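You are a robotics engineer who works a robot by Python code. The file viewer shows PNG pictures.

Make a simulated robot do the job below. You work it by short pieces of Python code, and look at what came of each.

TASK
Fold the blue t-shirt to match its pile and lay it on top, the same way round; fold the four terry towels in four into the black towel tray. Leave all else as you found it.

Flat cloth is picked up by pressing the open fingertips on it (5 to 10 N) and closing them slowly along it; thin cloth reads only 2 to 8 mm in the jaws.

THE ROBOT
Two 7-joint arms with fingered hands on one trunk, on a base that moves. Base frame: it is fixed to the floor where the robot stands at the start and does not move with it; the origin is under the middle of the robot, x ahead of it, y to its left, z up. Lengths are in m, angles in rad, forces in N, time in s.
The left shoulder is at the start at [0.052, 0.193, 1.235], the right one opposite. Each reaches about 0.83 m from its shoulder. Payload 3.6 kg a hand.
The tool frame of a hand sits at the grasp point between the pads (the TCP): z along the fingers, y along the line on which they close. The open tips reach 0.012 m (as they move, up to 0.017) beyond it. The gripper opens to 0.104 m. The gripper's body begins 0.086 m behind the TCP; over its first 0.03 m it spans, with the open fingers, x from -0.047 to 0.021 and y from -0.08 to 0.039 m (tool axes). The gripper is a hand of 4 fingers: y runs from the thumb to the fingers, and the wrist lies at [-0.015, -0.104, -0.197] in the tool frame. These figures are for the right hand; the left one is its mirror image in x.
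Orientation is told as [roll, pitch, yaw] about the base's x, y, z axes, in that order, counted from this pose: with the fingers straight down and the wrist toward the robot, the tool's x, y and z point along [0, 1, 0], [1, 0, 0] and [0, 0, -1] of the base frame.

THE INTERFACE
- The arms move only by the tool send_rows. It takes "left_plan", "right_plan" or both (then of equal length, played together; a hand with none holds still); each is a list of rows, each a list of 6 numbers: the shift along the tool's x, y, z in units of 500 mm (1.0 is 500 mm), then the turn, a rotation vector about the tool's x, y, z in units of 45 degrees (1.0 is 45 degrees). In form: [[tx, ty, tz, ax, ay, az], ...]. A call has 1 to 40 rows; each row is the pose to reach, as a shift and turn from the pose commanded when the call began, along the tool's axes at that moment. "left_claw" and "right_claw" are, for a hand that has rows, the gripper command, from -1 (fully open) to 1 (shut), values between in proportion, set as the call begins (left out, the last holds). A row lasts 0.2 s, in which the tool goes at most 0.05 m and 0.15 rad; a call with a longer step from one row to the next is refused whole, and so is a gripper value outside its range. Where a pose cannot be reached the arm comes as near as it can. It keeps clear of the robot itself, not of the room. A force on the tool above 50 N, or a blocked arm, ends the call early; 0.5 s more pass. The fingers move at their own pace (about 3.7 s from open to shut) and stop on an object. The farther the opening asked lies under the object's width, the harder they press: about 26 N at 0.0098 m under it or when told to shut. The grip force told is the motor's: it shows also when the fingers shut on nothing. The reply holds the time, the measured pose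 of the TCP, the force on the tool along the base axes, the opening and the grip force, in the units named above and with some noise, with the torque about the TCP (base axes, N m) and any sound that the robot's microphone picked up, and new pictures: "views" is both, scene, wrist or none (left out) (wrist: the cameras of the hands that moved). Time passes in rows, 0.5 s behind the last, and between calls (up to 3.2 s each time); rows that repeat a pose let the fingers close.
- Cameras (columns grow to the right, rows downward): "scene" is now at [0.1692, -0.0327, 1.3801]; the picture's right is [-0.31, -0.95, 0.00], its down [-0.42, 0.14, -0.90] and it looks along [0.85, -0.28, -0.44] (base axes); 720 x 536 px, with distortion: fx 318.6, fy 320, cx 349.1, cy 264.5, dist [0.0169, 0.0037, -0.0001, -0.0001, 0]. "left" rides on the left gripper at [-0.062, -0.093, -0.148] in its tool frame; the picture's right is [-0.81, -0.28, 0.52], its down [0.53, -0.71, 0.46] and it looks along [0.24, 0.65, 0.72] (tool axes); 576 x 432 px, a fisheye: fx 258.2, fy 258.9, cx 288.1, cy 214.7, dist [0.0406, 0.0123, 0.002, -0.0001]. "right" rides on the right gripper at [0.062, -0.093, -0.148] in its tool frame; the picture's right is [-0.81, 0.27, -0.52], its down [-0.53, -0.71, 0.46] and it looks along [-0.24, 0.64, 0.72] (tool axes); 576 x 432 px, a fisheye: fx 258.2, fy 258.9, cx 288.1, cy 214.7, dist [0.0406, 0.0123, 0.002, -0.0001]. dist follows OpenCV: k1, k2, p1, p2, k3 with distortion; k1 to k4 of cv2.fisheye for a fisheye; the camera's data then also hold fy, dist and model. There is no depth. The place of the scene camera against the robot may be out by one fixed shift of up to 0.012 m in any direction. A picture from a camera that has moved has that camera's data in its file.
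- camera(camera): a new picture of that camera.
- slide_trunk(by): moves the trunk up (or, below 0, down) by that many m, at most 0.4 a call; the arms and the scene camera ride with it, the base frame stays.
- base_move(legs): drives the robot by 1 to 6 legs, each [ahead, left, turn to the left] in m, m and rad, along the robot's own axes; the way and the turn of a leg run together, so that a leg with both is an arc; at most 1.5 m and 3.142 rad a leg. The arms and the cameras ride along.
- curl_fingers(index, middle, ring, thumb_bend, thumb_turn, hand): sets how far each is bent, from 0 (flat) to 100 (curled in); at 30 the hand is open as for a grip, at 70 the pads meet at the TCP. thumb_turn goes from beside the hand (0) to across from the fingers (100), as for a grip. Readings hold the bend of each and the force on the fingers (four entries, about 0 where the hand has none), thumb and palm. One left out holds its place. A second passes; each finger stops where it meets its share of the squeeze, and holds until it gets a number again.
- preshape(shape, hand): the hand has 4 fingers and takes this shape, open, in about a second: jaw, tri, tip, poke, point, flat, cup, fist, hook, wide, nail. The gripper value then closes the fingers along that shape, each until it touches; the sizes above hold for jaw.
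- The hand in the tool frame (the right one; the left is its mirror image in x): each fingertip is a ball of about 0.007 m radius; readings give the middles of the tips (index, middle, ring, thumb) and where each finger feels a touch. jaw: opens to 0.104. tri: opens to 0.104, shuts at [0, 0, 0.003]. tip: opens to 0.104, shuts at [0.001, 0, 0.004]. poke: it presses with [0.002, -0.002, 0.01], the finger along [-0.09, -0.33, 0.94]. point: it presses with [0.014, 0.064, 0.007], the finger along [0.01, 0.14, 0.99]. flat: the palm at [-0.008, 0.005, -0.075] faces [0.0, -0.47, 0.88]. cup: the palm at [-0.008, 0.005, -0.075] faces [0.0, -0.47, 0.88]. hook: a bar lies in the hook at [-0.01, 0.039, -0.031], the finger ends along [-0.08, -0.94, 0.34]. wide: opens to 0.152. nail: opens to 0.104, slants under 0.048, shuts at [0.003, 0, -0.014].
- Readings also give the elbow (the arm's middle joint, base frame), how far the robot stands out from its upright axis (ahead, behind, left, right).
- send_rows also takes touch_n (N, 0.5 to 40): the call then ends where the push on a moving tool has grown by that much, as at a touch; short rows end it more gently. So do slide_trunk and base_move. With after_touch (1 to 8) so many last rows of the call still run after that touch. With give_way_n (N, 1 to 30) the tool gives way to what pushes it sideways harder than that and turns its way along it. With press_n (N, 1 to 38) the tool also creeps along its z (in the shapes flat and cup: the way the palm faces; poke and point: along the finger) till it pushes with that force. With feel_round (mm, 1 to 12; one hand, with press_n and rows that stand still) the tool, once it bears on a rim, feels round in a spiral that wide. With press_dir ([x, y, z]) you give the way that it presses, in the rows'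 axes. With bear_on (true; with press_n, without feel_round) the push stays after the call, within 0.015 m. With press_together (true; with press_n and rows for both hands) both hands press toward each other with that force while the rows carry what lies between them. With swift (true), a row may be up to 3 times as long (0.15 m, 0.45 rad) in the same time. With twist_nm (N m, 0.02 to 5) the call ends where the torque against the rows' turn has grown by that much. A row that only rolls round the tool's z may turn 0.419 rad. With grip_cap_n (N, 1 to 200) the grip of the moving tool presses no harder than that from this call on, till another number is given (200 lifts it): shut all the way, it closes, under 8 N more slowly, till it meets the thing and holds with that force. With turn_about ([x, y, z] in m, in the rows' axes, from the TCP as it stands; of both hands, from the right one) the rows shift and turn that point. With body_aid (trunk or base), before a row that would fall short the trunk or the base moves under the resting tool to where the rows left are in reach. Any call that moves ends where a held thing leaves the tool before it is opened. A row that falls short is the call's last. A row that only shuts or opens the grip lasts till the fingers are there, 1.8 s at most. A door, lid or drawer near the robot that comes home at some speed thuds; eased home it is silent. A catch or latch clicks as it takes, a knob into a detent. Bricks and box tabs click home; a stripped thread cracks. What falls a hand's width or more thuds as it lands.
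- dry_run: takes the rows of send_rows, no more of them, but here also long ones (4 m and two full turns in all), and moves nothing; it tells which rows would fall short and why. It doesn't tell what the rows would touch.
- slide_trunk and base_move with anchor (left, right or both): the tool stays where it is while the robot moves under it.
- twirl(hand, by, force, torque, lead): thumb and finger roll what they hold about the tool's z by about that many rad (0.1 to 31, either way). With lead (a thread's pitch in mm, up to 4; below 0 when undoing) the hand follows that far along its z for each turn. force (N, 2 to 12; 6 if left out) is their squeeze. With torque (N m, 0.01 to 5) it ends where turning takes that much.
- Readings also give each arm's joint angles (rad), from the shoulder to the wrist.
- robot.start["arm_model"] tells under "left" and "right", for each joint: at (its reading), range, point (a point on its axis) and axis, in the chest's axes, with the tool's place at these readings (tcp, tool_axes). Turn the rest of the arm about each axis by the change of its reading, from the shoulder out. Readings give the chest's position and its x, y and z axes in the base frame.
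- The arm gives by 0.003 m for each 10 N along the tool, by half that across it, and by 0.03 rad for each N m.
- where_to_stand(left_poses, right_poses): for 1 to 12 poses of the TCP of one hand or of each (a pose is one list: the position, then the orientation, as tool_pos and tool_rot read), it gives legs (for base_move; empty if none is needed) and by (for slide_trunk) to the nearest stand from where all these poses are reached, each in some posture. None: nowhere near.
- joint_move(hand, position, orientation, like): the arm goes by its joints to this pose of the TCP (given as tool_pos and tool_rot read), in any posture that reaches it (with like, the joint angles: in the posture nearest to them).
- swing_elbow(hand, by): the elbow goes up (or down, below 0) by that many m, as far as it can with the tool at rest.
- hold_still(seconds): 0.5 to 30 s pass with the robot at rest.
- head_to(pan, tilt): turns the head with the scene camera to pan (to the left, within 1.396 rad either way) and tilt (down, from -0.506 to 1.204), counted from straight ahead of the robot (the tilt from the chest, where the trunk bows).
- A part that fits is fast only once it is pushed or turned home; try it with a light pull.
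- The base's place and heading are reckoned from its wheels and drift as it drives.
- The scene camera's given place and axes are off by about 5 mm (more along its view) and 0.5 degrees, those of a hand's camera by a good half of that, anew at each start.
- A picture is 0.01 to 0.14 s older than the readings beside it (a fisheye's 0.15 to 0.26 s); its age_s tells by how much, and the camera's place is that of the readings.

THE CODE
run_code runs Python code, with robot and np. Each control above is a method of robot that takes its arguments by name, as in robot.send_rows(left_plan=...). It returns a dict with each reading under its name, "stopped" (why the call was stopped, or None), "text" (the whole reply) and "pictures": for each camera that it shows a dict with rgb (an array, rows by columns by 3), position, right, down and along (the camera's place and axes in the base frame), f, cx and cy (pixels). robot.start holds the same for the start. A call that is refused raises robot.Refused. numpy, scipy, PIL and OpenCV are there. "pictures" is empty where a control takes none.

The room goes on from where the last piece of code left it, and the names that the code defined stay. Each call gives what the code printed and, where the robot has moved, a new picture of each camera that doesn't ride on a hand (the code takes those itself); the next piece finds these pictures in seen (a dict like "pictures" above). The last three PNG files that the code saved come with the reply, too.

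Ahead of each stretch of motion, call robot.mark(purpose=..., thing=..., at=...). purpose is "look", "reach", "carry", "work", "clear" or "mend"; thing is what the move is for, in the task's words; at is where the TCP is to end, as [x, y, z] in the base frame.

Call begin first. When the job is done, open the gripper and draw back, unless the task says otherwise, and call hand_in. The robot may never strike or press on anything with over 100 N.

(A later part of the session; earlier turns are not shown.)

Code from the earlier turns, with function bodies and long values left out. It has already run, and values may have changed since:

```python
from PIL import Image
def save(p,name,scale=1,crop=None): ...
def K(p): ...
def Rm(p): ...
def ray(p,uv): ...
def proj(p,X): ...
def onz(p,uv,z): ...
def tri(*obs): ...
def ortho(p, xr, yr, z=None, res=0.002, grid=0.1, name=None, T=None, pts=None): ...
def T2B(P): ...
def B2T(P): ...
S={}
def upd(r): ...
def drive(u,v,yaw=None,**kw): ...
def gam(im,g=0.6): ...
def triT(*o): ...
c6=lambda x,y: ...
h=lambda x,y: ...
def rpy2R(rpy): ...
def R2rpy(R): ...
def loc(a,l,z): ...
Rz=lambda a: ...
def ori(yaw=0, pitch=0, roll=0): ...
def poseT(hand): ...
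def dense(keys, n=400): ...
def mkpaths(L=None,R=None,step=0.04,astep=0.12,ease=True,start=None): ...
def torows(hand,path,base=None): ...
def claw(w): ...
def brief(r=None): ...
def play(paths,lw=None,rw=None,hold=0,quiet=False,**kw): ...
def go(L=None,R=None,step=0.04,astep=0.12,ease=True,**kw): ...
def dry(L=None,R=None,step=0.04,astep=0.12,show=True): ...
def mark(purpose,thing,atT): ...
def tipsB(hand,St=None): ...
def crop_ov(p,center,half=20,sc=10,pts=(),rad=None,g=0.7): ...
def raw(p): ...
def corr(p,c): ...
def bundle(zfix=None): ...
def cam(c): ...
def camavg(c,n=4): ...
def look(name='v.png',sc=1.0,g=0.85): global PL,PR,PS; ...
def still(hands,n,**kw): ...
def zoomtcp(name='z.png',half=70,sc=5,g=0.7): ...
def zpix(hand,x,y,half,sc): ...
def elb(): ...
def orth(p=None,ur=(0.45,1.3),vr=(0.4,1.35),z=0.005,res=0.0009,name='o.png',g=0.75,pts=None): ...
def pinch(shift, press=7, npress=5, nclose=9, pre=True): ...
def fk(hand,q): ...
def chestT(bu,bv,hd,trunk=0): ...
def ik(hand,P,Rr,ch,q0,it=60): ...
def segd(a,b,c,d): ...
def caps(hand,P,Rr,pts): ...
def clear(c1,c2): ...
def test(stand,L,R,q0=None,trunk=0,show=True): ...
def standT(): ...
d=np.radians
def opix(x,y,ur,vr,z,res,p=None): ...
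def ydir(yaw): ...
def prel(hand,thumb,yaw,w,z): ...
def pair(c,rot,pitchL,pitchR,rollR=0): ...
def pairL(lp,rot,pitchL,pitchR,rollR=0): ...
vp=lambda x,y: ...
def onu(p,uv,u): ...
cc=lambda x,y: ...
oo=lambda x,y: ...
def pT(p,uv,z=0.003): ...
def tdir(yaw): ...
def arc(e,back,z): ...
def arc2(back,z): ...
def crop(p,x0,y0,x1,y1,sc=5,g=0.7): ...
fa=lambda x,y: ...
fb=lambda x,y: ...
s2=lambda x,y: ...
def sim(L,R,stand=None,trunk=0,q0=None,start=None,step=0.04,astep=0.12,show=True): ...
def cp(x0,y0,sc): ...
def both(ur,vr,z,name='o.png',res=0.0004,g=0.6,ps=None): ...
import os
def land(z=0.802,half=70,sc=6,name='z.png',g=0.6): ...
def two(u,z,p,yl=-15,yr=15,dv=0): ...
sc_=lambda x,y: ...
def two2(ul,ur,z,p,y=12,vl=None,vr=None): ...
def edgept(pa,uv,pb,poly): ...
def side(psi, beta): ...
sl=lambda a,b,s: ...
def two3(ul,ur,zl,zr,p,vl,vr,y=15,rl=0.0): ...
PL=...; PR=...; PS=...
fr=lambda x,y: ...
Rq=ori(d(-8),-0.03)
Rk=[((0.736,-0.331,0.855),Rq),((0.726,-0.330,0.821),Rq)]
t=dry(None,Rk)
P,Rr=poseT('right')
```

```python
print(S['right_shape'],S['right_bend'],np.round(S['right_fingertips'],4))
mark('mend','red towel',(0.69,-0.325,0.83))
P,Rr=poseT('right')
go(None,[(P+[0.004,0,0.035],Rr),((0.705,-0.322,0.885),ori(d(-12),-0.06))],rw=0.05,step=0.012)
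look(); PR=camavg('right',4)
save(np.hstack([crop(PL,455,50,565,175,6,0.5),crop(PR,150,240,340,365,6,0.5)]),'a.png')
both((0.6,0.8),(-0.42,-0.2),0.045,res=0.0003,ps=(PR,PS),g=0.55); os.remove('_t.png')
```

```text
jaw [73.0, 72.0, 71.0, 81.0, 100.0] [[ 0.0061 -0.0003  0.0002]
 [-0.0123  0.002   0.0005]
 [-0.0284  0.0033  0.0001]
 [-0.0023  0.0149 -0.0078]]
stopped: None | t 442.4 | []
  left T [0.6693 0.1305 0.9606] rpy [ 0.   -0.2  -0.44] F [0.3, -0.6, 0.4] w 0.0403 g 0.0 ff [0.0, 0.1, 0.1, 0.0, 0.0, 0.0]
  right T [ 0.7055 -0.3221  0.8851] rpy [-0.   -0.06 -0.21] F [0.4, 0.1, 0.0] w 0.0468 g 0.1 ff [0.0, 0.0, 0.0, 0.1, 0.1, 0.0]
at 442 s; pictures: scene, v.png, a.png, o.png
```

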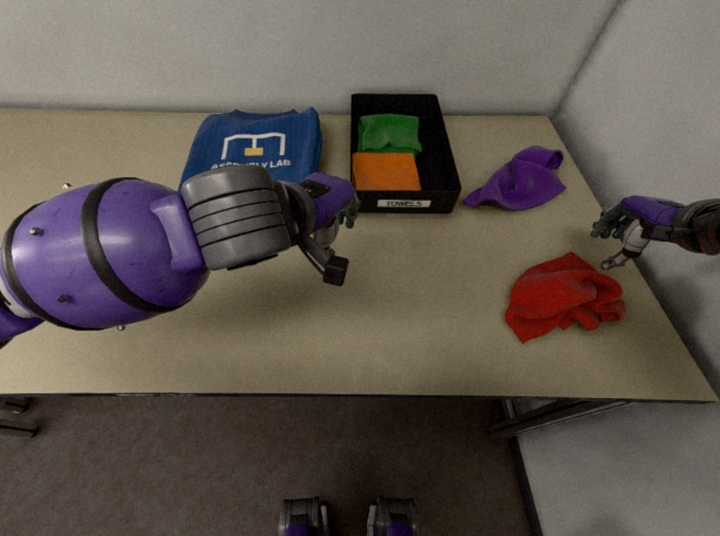

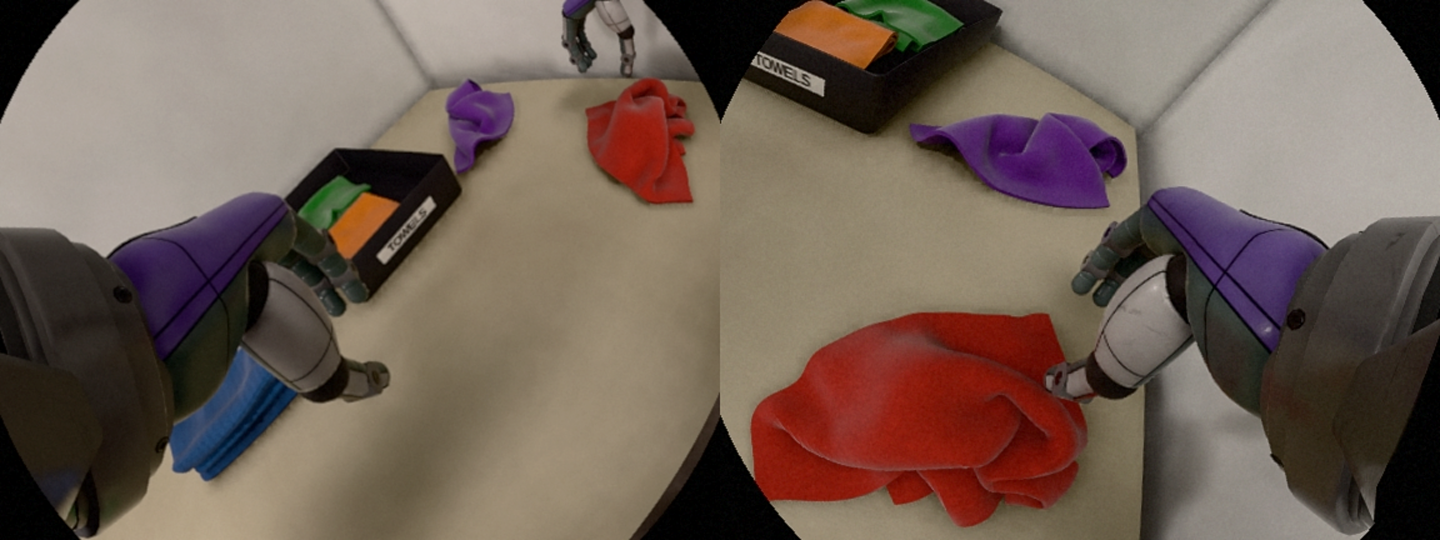

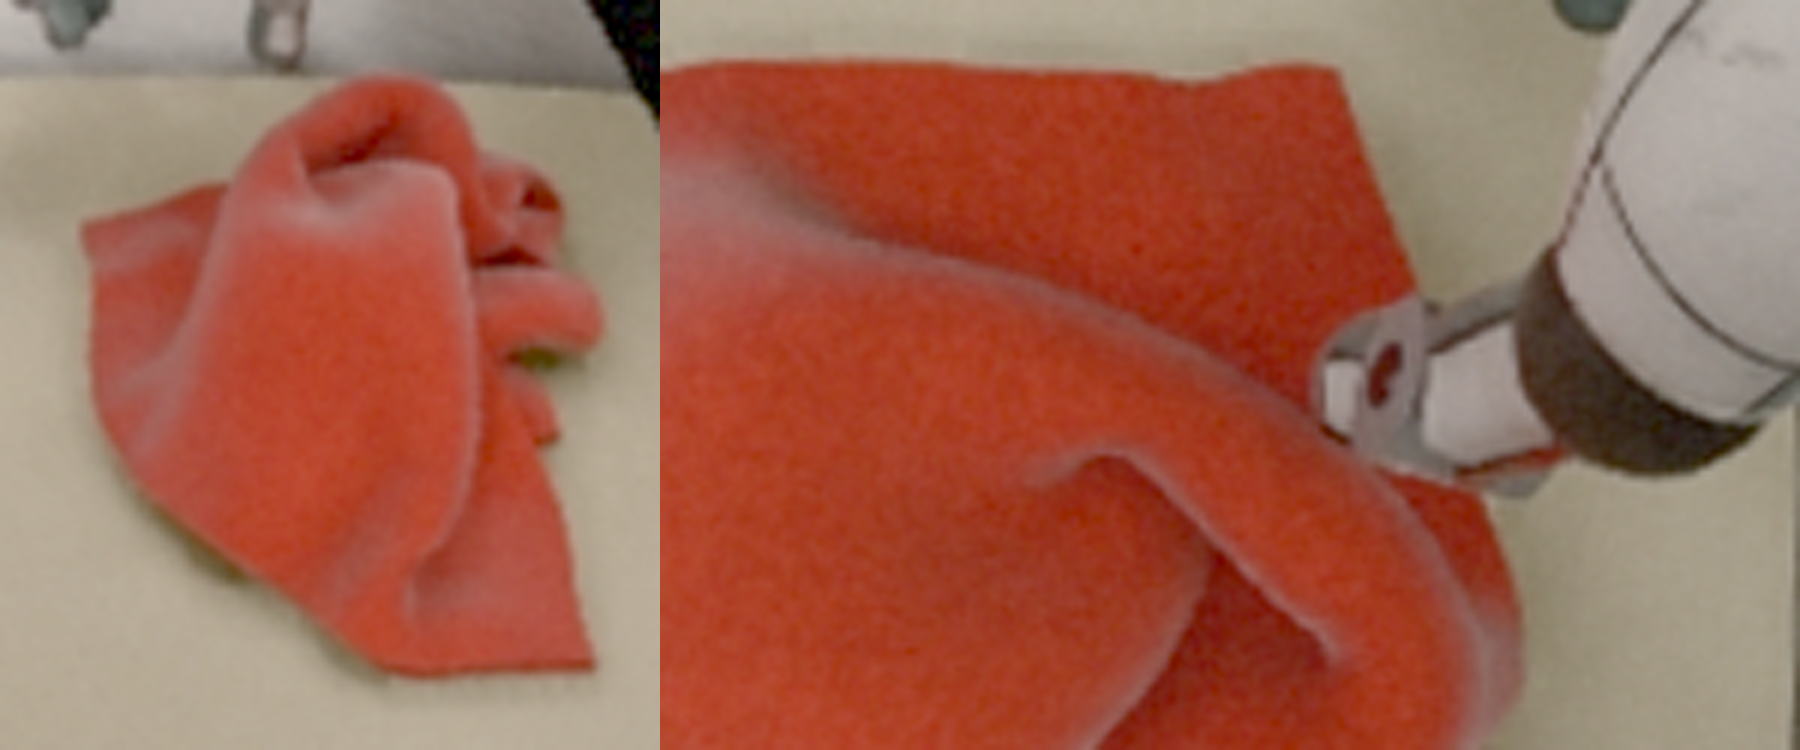

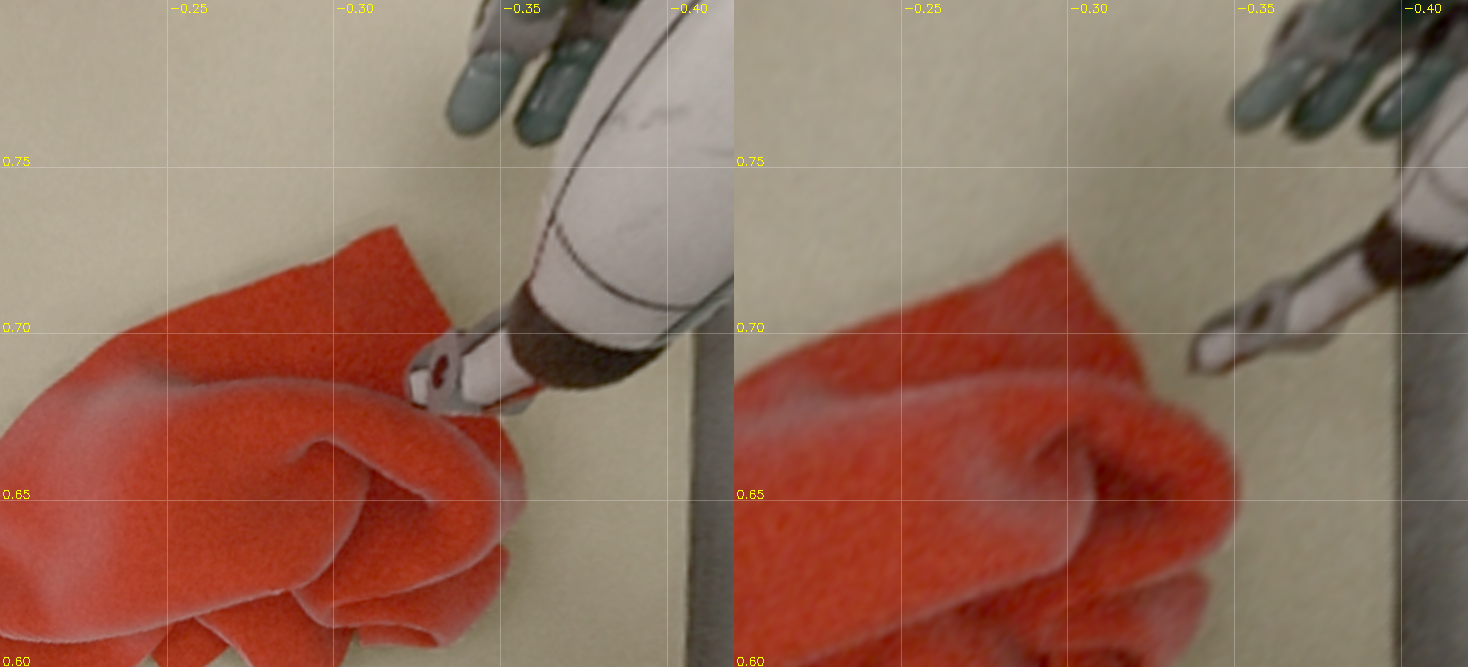

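```python
Rq=ori(d(-18),-0.0)
go(None,[((0.686,-0.307,0.868),Rq),((0.684,-0.306,0.833),Rq)],step=0.02)
r=still(('right',),10,right_claw=1)
P,Rr=poseT('right')
go(None,[(P+[0,0.002,0.03],Rr),(P+[0.01,0.03,0.09],ori(d(-12),-0.05))],step=0.025)
look()
```

```text
stopped: None | t 443.8 | []
  left T [0.6692 0.1304 0.9607] rpy [ 0.   -0.2  -0.44] F [0.0, -0.6, 0.4] w 0.0403 g 0.1 ff [0.0, 0.0, 0.0, 0.1, 0.0, 0.0]
  right T [ 0.684  -0.3062  0.8341] rpy [ 0.   -0.   -0.31] F [0.4, -0.4, 2.4] w 0.0472 g 0.0 ff [0.0, 0.0, 0.0, 0.0, 0.0, 0.0]
stopped: None | t 448.0 | []
  left T [0.6692 0.1304 0.9606] rpy [ 0.   -0.2  -0.44] F [0.1, -0.5, 0.6] w 0.0403 g 0.1 ff [0.0, 0.1, 0.0, 0.1, 0.1, 0.1]
  right T [ 0.6837 -0.3059  0.8331] rpy [ 0.   -0.   -0.31] F [0.4, -0.2, 0.3] w 0.0 g 26.1 ff [0.0, 0.0, 0.0, 0.1, 0.0, 0.0]
stopped: None | t 449.5 | []
  left T [0.6693 0.1304 0.9605] rpy [ 0.   -0.2  -0.44] F [0.2, -0.5, 0.2] w 0.0403 g 0.0 ff [0.1, 0.1, 0.1, 0.0, 0.0, 0.0]
  right T [ 0.6934 -0.2765  0.9234] rpy [ 0.   -0.05 -0.21] F [0.3, 0.0, -0.6] w 0.0 g 25.9 ff [0.0, 0.0, 0.0, 0.0, 0.0, 0.0]
at 450 s; pictures: scene, v.png
```

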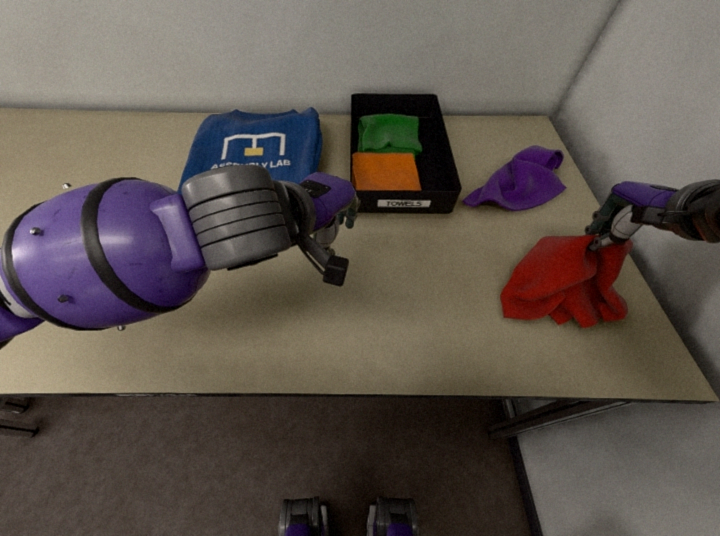

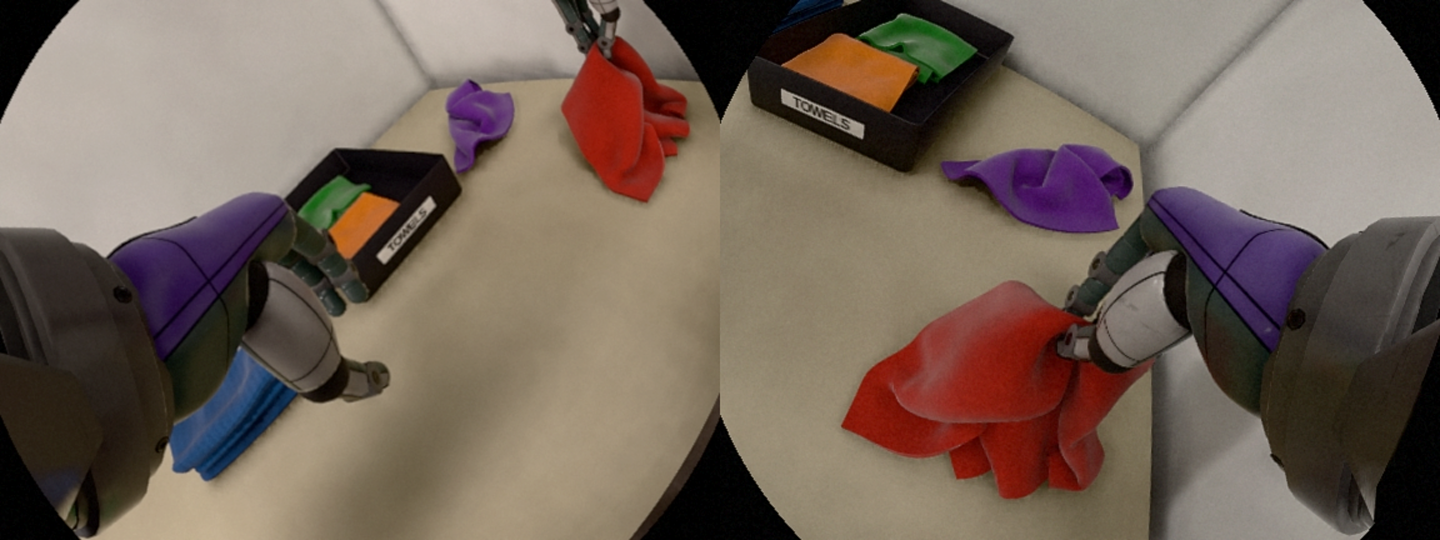

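```python
Rk=[((0.71,-0.22,1.04),ori(d(-3),-0.15)),((0.745,-0.12,1.13),ori(d(8),-0.25)),((0.77,-0.02,1.16),ori(d(15),-0.35))]
Lk=[((0.68,0.24,0.98),ori(d(-15),-0.3))]
t=dry(Lk,Rk); sim(Lk,Rk)
if 'every row' in t:
    mark('work','red towel',(0.77,-0.02,1.16))
    go(Lk,Rk,step=0.028); look(); look()
```

```text
11 rows: every row is in reach
sim: max err [0.0003 0.0001] min clear 0.234 min elbow z [1.0668 1.0976] R elbow v min -0.37 j4 max [2.46 2.24] q end [ 1.1  1.  -1.1  2.5  0.3 -1.2  1.1] [ 1.4  0.7 -0.5  2.2  0.7 -1.6  0.6]
stopped: None | t 453.7 | []
  left T [0.6797 0.24   0.9799] rpy [ 0.01 -0.3  -0.26] F [0.0, -0.9, 0.5] w 0.0403 g 0.1 ff [0.0, 0.1, 0.0, 0.0, 0.1, 0.1]
  right T [ 0.7704 -0.0201  1.1603] rpy [ 0.   -0.35  0.26] F [0.0, -0.3, -0.6] w 0.0 g 26.1 ff [0.1, 0.0, 0.0, 0.0, 0.0, 0.1]
at 456 s; pictures: scene, v.png
```

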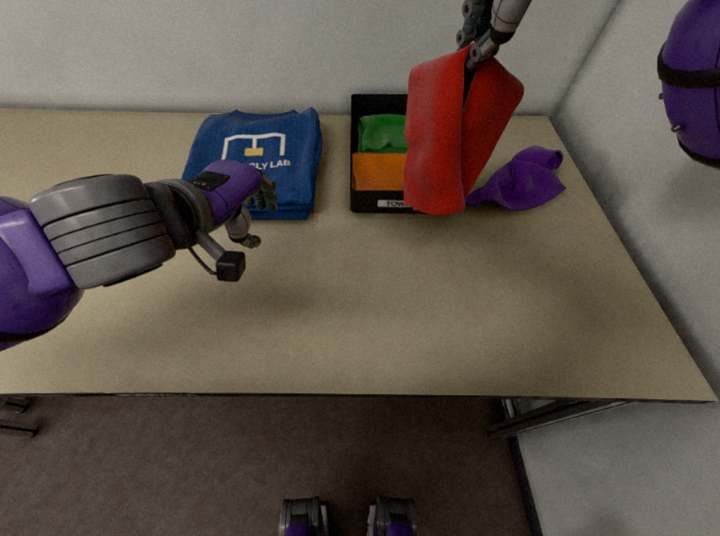

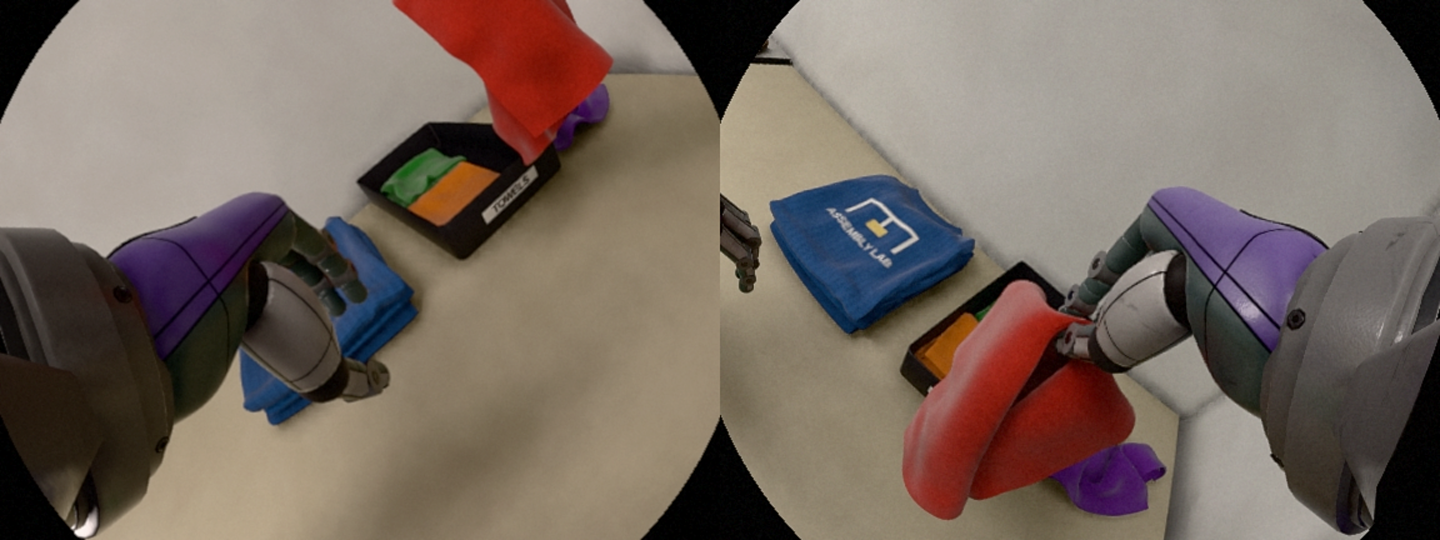

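```python
PS=camavg('scene',4);PL=camavg('left',4);PR=camavg('right',4)
save(np.hstack([crop(PS,385,30,535,230,4,0.5),crop(PL,350,0,510,200,4,0.5),crop(PR,130,220,280,420,4,0.5)]),'z.png')
```

```text
at 456 s; pictures: z.png
```

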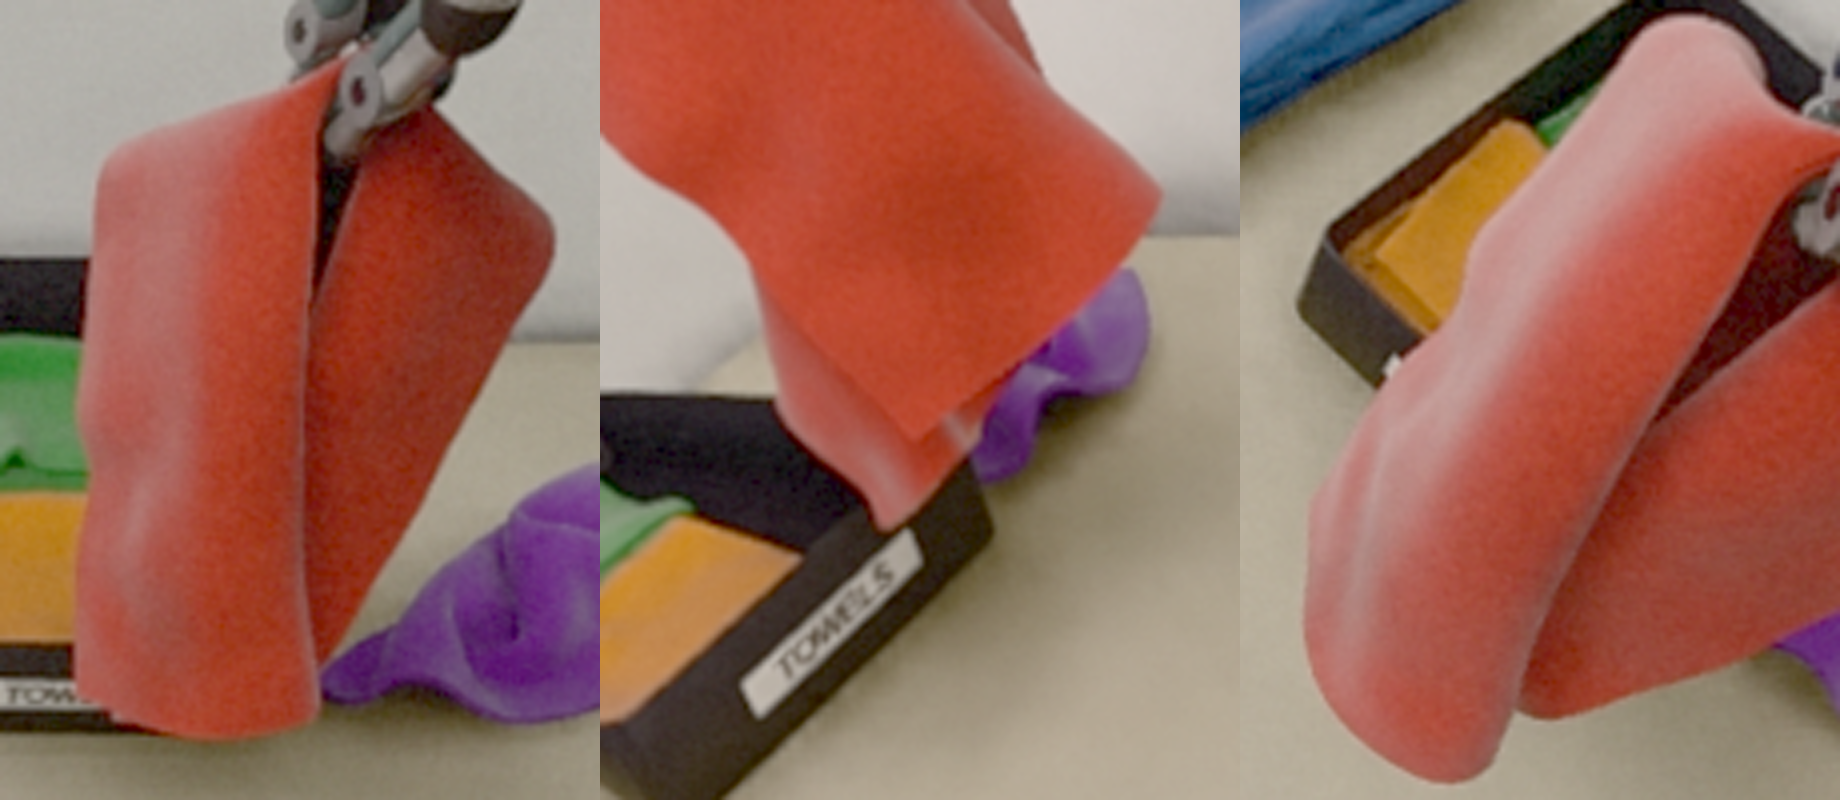

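```python
fs=cp(385,30,4); fl0=cp(350,0,4); fl=lambda x,y:fl0(x-600,y); fr0=cp(130,220,4); fr=lambda x,y:fr0(x-1240,y)
print('C1',triT((PS,fs(78,692)),(PL,fl(915,440)),(PR,fr(1310,497))),triT((PS,fs(78,692)),(PL,fl(915,440))))
print('low',triT((PS,fs(115,720)),(PL,fl(885,530))))
print('front',triT((PS,fs(240,738)),(PL,fl(1160,195)),(PR,fr(1450,780))))
polyS=[fs(*p) for p in ((78,692),(78,560),(88,470),(78,410),(90,280),(103,160))]
for p in ((850,375),(790,310),(745,250),(700,205),(620,160)): print('far edge',edgept(PL,fl(*p),PS,polyS))
polyS=[fs(*p) for p in ((78,692),(120,715),(180,733),(240,738))]
for p in ((980,390),(1050,335),(1110,270)): print('bottom edge',edgept(PL,fl(*p),PS,polyS))
```

```text
C1 (array([0.7419, 0.0277, 0.9562]), [[-1.1, -0.2], [0.1, -0.3], [0.8, 1.1]]) (array([0.7444, 0.0255, 0.9539]), [[-0.1, -0.2], [0.3, 0.2]])
low (array([ 0.8024, -0.0047,  0.8873]), [[-1.4, -4.0], [5.0, 2.1]])
front (array([ 0.6898, -0.0341,  0.9916]), [[9.1, -3.2], [-1.1, 4.0], [-9.8, -3.9]])
far edge (array([0.7581, 0.0271, 0.9755]), np.float64(0.1))
far edge (array([0.7671, 0.0296, 0.9979]), np.float64(0.2))
far edge (array([0.7732, 0.0297, 1.0175]), np.float64(0.4))
far edge (array([0.781 , 0.0301, 1.0329]), np.float64(0.0))
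far edge (array([0.7991, 0.0335, 1.0527]), np.float64(0.4))
bottom edge (array([0.7218, 0.018 , 0.9672]), np.float64(0.1))
bottom edge (array([0.7044, 0.005 , 0.9766]), np.float64(0.0))
bottom edge (array([ 0.6873, -0.0035,  0.9901]), np.float64(0.0))
at 456 s; pictures: none, as the robot has not moved
```

```python
Rk=[((0.76,0.03,1.19),ori(d(88),-0.35))]
Rg=side(d(10),d(-10))
Lk=[((0.715,0.20,0.99),Rg)]
t=dry(Lk,Rk); sim(Lk,Rk)
print(R2rpy(Rg))
```

```text
16 rows: every row is in reach
sim: max err [0.0002 0.0003] min clear 0.222 min elbow z [1.0222 1.1124] R elbow v min -0.27 j4 max [2.45 2.17] q end [ 0.5  0.9 -0.7  1.8  0.5  0.4  1.9] [ 1.6  0.5 -0.5  1.4  1.8 -1.7 -0.7]
[-1.7453  0.      0.1745]
at 456 s; pictures: scene
```

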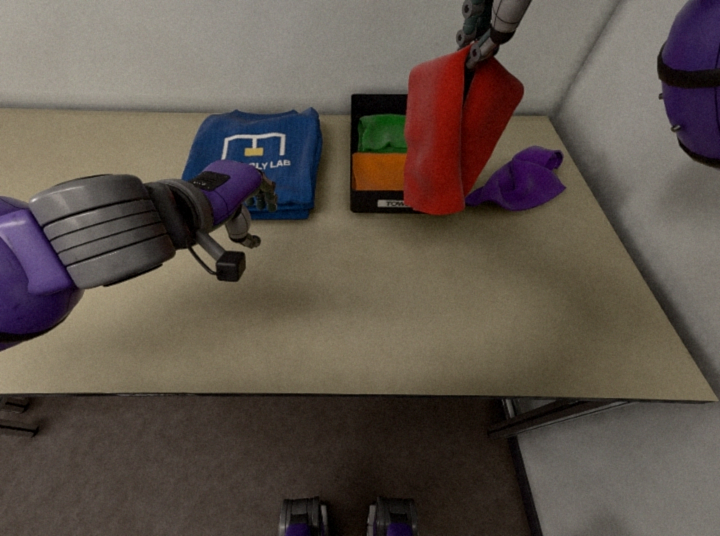

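```python
mark('reach','red towel',(0.715,0.03,1.0))
go(Lk,Rk,lw=0.036,astep=0.11); look(); look(); elb()
PS=camavg('scene',4)
save(crop(PS,330,0,510,230,4.5,0.5),'z.png')
```

```text
stopped: None | t 460.0 | []
  left T [0.7153 0.1996 0.9906] rpy [-1.75  0.    0.17] F [-1.2, -0.1, 0.5] w 0.0364 g 0.1 ff [0.1, 0.0, 0.1, 0.0, 0.0, 0.0]
  right T [0.7597 0.0298 1.1899] rpy [-0.   -0.35  1.54] F [0.6, -0.2, -0.3] w 0.0 g 25.5 ff [0.0, 0.0, 0.1, 0.1, 0.0, 0.1]
  elbows T [0.3556 0.5318 1.026 ] [ 0.5592 -0.2095  1.154 ]
at 461 s; pictures: scene, v.png, z.png
```

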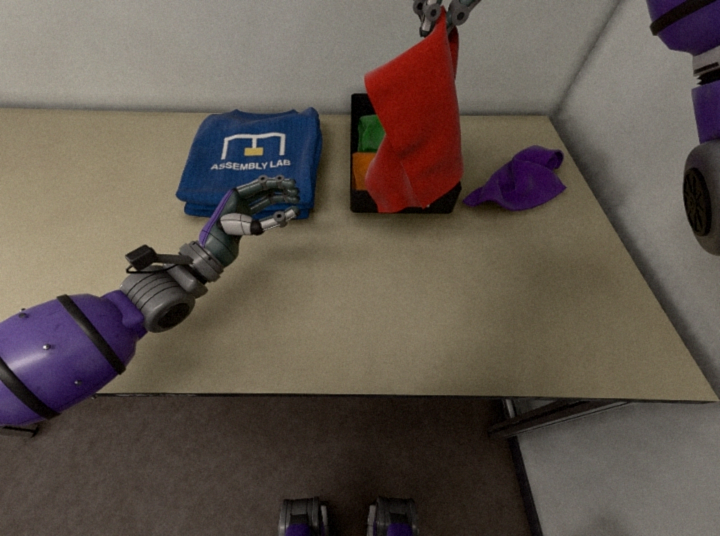

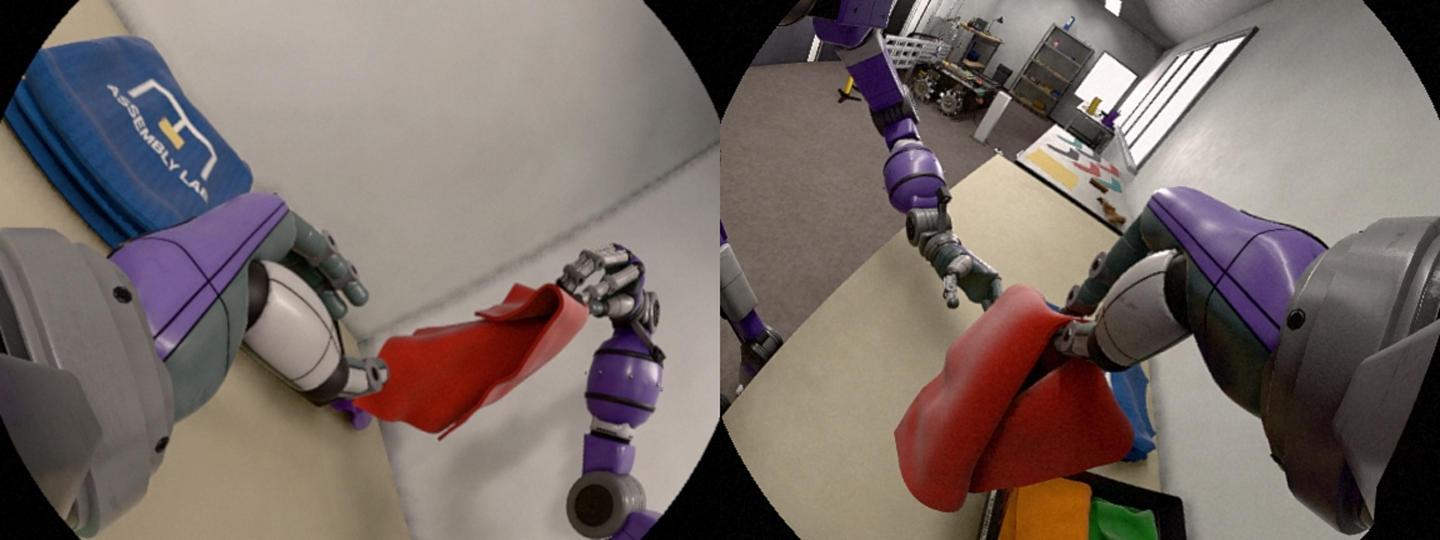

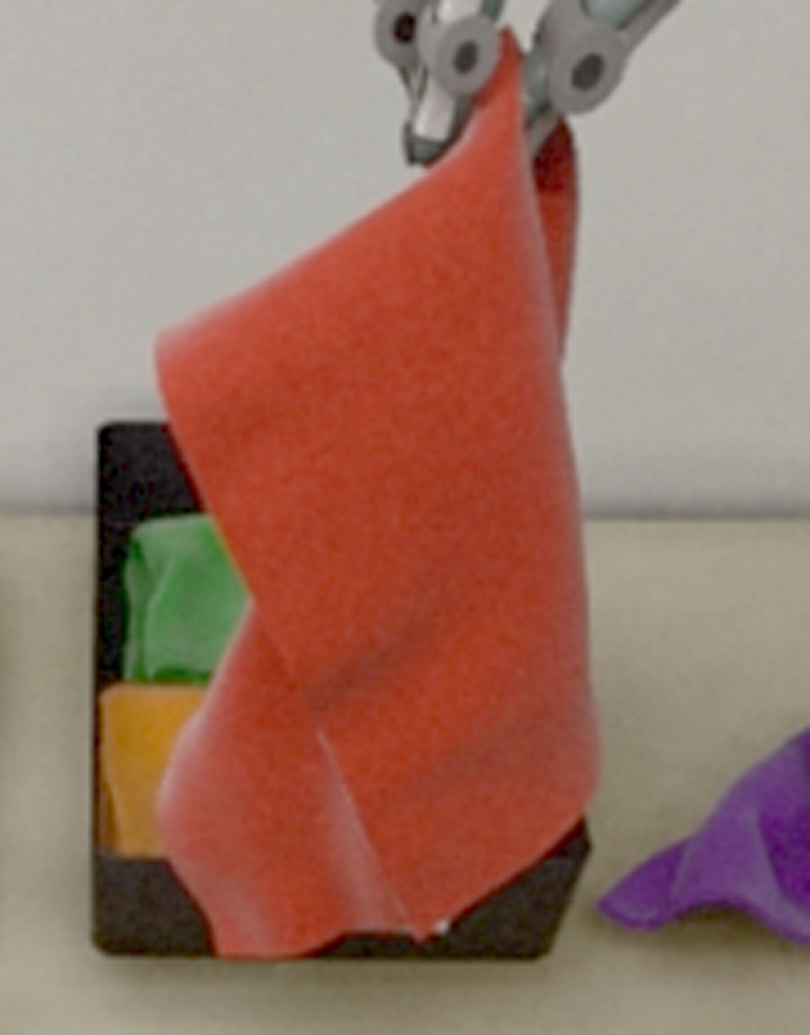

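```python
PL=camavg('left',4)
save(crop(PL,260,210,490,370,6,0.5),'a.png')
```

```text
at 461 s; pictures: a.png
```

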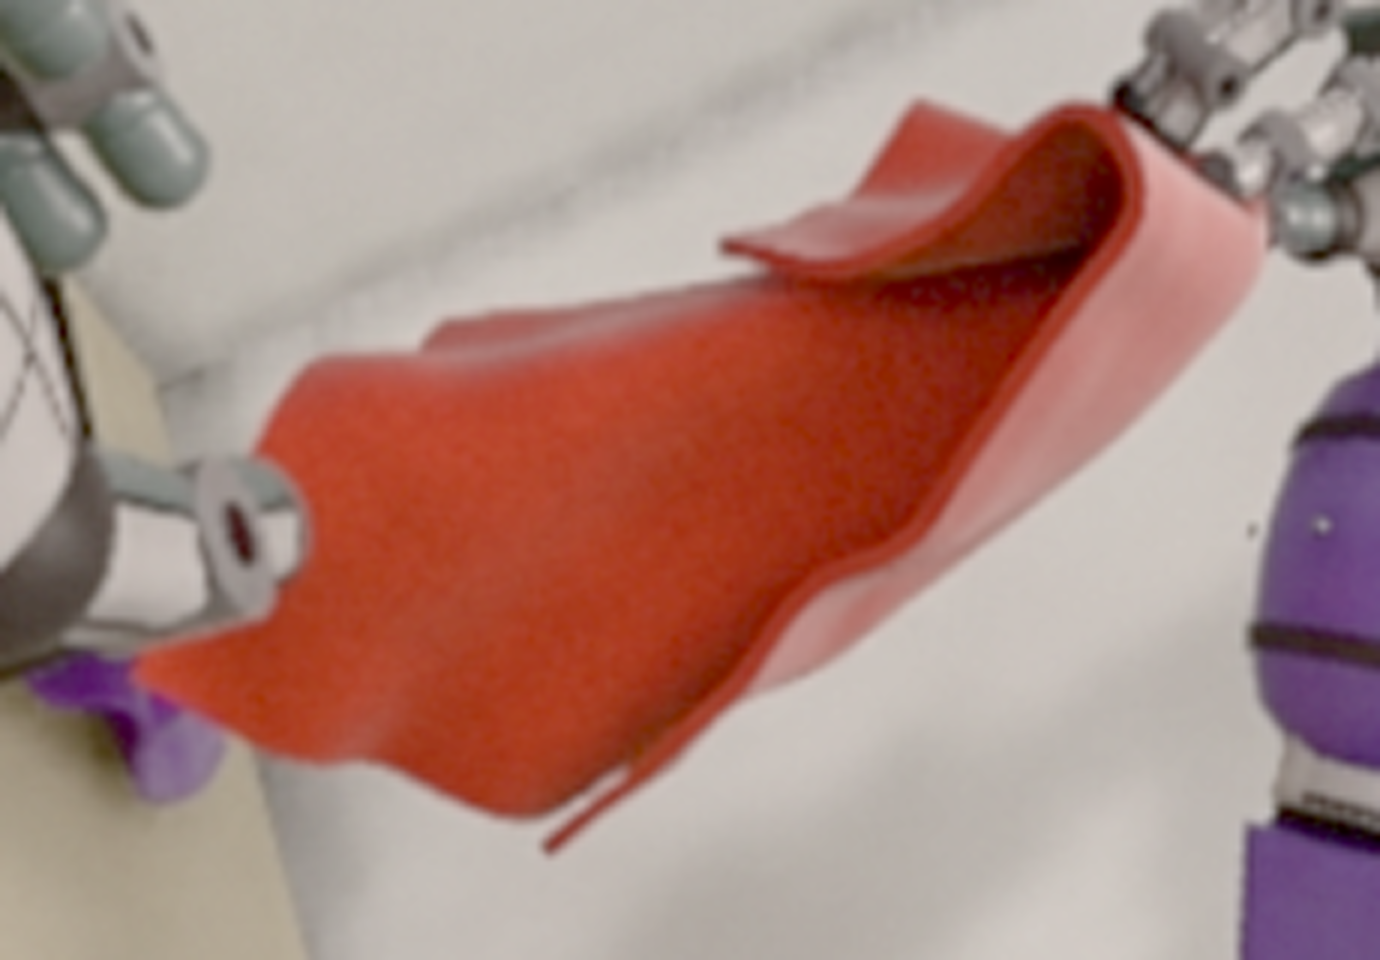

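```python
fs=cp(330,0,4.5); fl=cp(260,210,6)
print('C1',triT((PS,fs(422,942)),(PL,fl(545,852))),triT((PS,fs(422,942)),(PL,fl(545,852)),(PR,vp(894,434))))
print('C2',triT((PS,fs(220,955)),(PL,fl(135,668))))
polyS=[fs(*p) for p in ((422,942),(370,830),(322,730),(290,670),(250,590),(160,370))]
for p in ((640,775),(735,700),(810,585),(900,545)): print('e1',edgept(PL,fl(*p),PS,polyS))
polyS=[fs(*p) for p in ((220,955),(290,958),(340,935),(410,932),(440,920),(520,880),(590,800))]
for p in ((230,725),(310,762),(370,765),(450,800),(520,815)): print('inner bottom',edgept(PL,fl(*p),PS,polyS))
```

```text
C1 (array([0.6988, 0.0071, 0.9868]), [[-0.1, -0.5], [-0.2, 0.5]]) (array([0.6988, 0.0081, 0.9872]), [[-0.8, -0.7], [-0.0, 0.1], [-0.9, 0.5]])
C2 (array([0.7484, 0.0646, 0.9283]), [[-0.1, -0.3], [-0.2, 0.4]])
e1 (array([0.7021, 0.0215, 1.0126]), np.float64(0.3))
e1 (array([0.7038, 0.0341, 1.0358]), np.float64(0.2))
e1 (array([0.7132, 0.0479, 1.0576]), np.float64(0.4))
e1 (array([0.7085, 0.0569, 1.0751]), np.float64(0.0))
inner bottom (array([0.7341, 0.0537, 0.9418]), np.float64(0.0))
inner bottom (array([0.7217, 0.0497, 0.9547]), np.float64(0.0))
inner bottom (array([0.708 , 0.0699, 0.9703]), np.float64(0.0))
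inner bottom (array([0.6973, 0.0657, 0.9813]), np.float64(0.0))
inner bottom (array([ 0.7132, -0.0047,  0.9835]), np.float64(0.0))
at 461 s; pictures: none, as the robot has not moved
```

```python
Rg=side(d(8),d(-14)); G=np.array([0.702,0.0,1.013])
Lk=[(G-0.07*Rg[:,2],Rg),(G,Rg)]
t=dry(Lk,None)
if 'every row' in t:
    mark('reach','red towel',G)
    go(Lk,None,lw=0.03,step=0.028); look(); elb()
    ims=[crop_ov(p,proj(p,T2B(G))[0],55,5.5,g=0.5) for p in (PS,PL,PR)]
    Image.fromarray(np.hstack(ims)).save('z.png')
```

```text
7 rows: every row is in reach
stopped: None | t 463.0 | []
  left T [0.7025 0.0001 1.0122] rpy [-1.81  0.    0.14] F [-1.1, 0.3, 0.8] w 0.0288 g 0.1 ff [0.0, 0.0, 0.1, 0.0, 0.1, 0.0]
  right T [0.7599 0.03   1.1896] rpy [-0.   -0.35  1.54] F [0.4, -0.2, -0.3] w 0.0 g 25.5 ff [0.0, 0.1, 0.0, 0.0, 0.0, 0.0]
  elbows T [0.3607 0.3684 0.936 ] [ 0.5592 -0.2095  1.154 ]
at 464 s; pictures: scene, v.png, z.png
```

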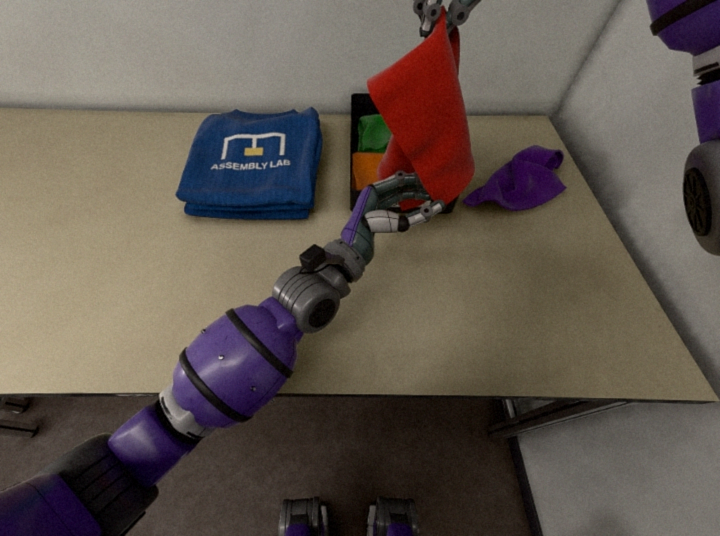

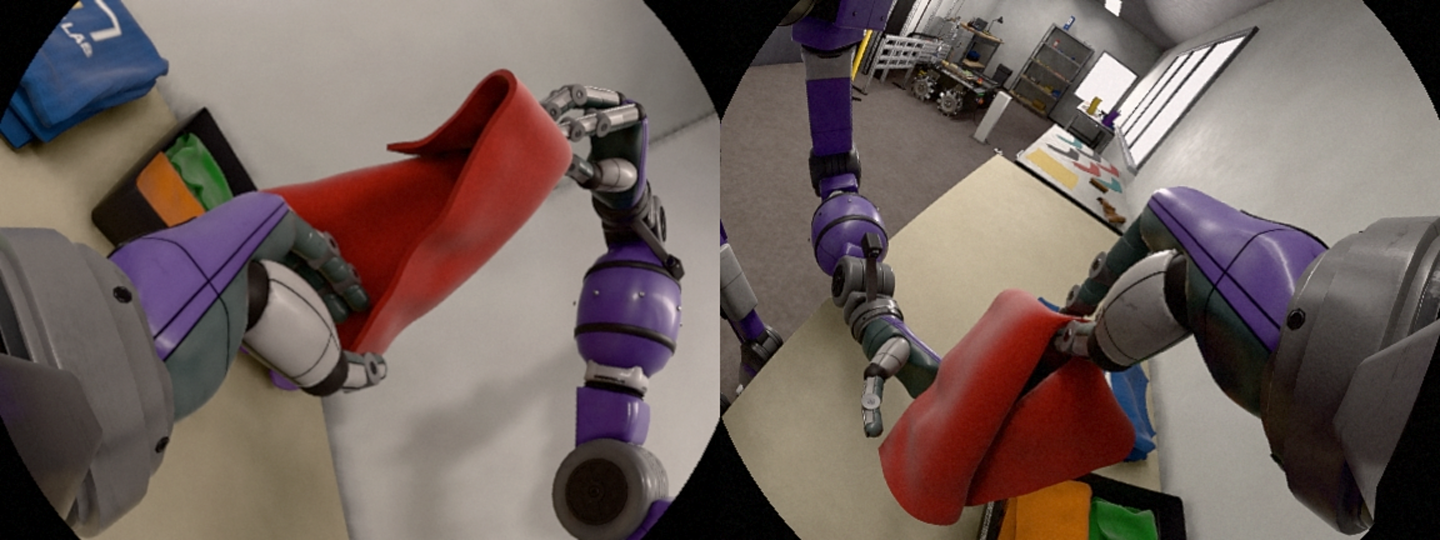

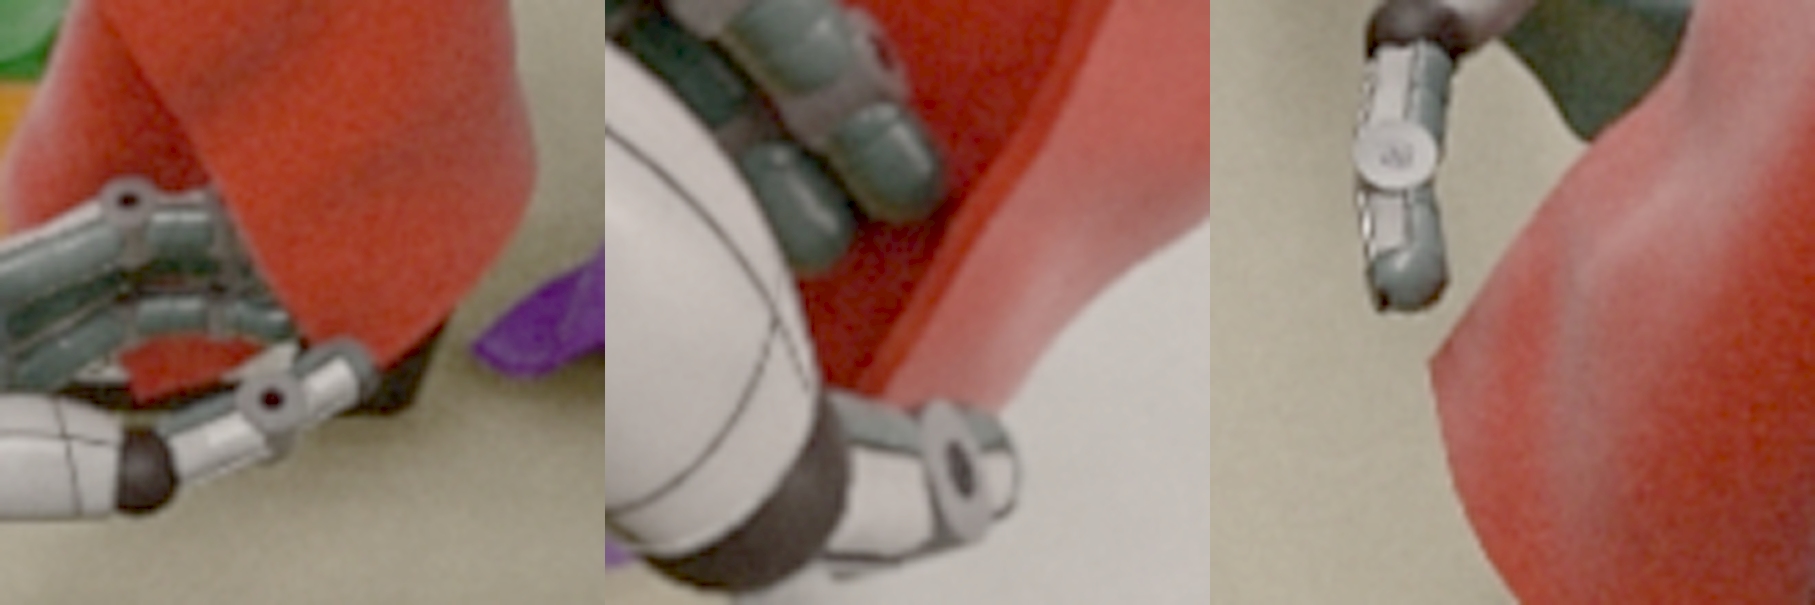

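```python
G2=G+0.018*Rg[:,2]+np.array([-0.006,0,0.0])
go([(G2,Rg)],None,lw=0.016,step=0.006); look()
ims=[crop_ov(p,proj(p,T2B(G2))[0],55,5.5,pts=[T2B(G2)],g=0.5) for p in (PS,PL,PR)]
Image.fromarray(np.hstack(ims)).save('z.png')
```

```text
stopped: None | t 465.4 | []
  left T [ 0.6987 -0.0173  1.0174] rpy [-1.82  0.    0.14] F [-1.1, 0.1, 0.8] w 0.0115 g 1.8 ff [0.1, 0.0, 0.1, 0.0, 0.0, 0.1]
  right T [0.7599 0.03   1.1895] rpy [-0.   -0.35  1.54] F [0.4, -0.2, -0.4] w 0.0 g 25.7 ff [0.0, 0.0, 0.1, 0.0, 0.0, 0.0]
at 466 s; pictures: scene, v.png, z.png
```

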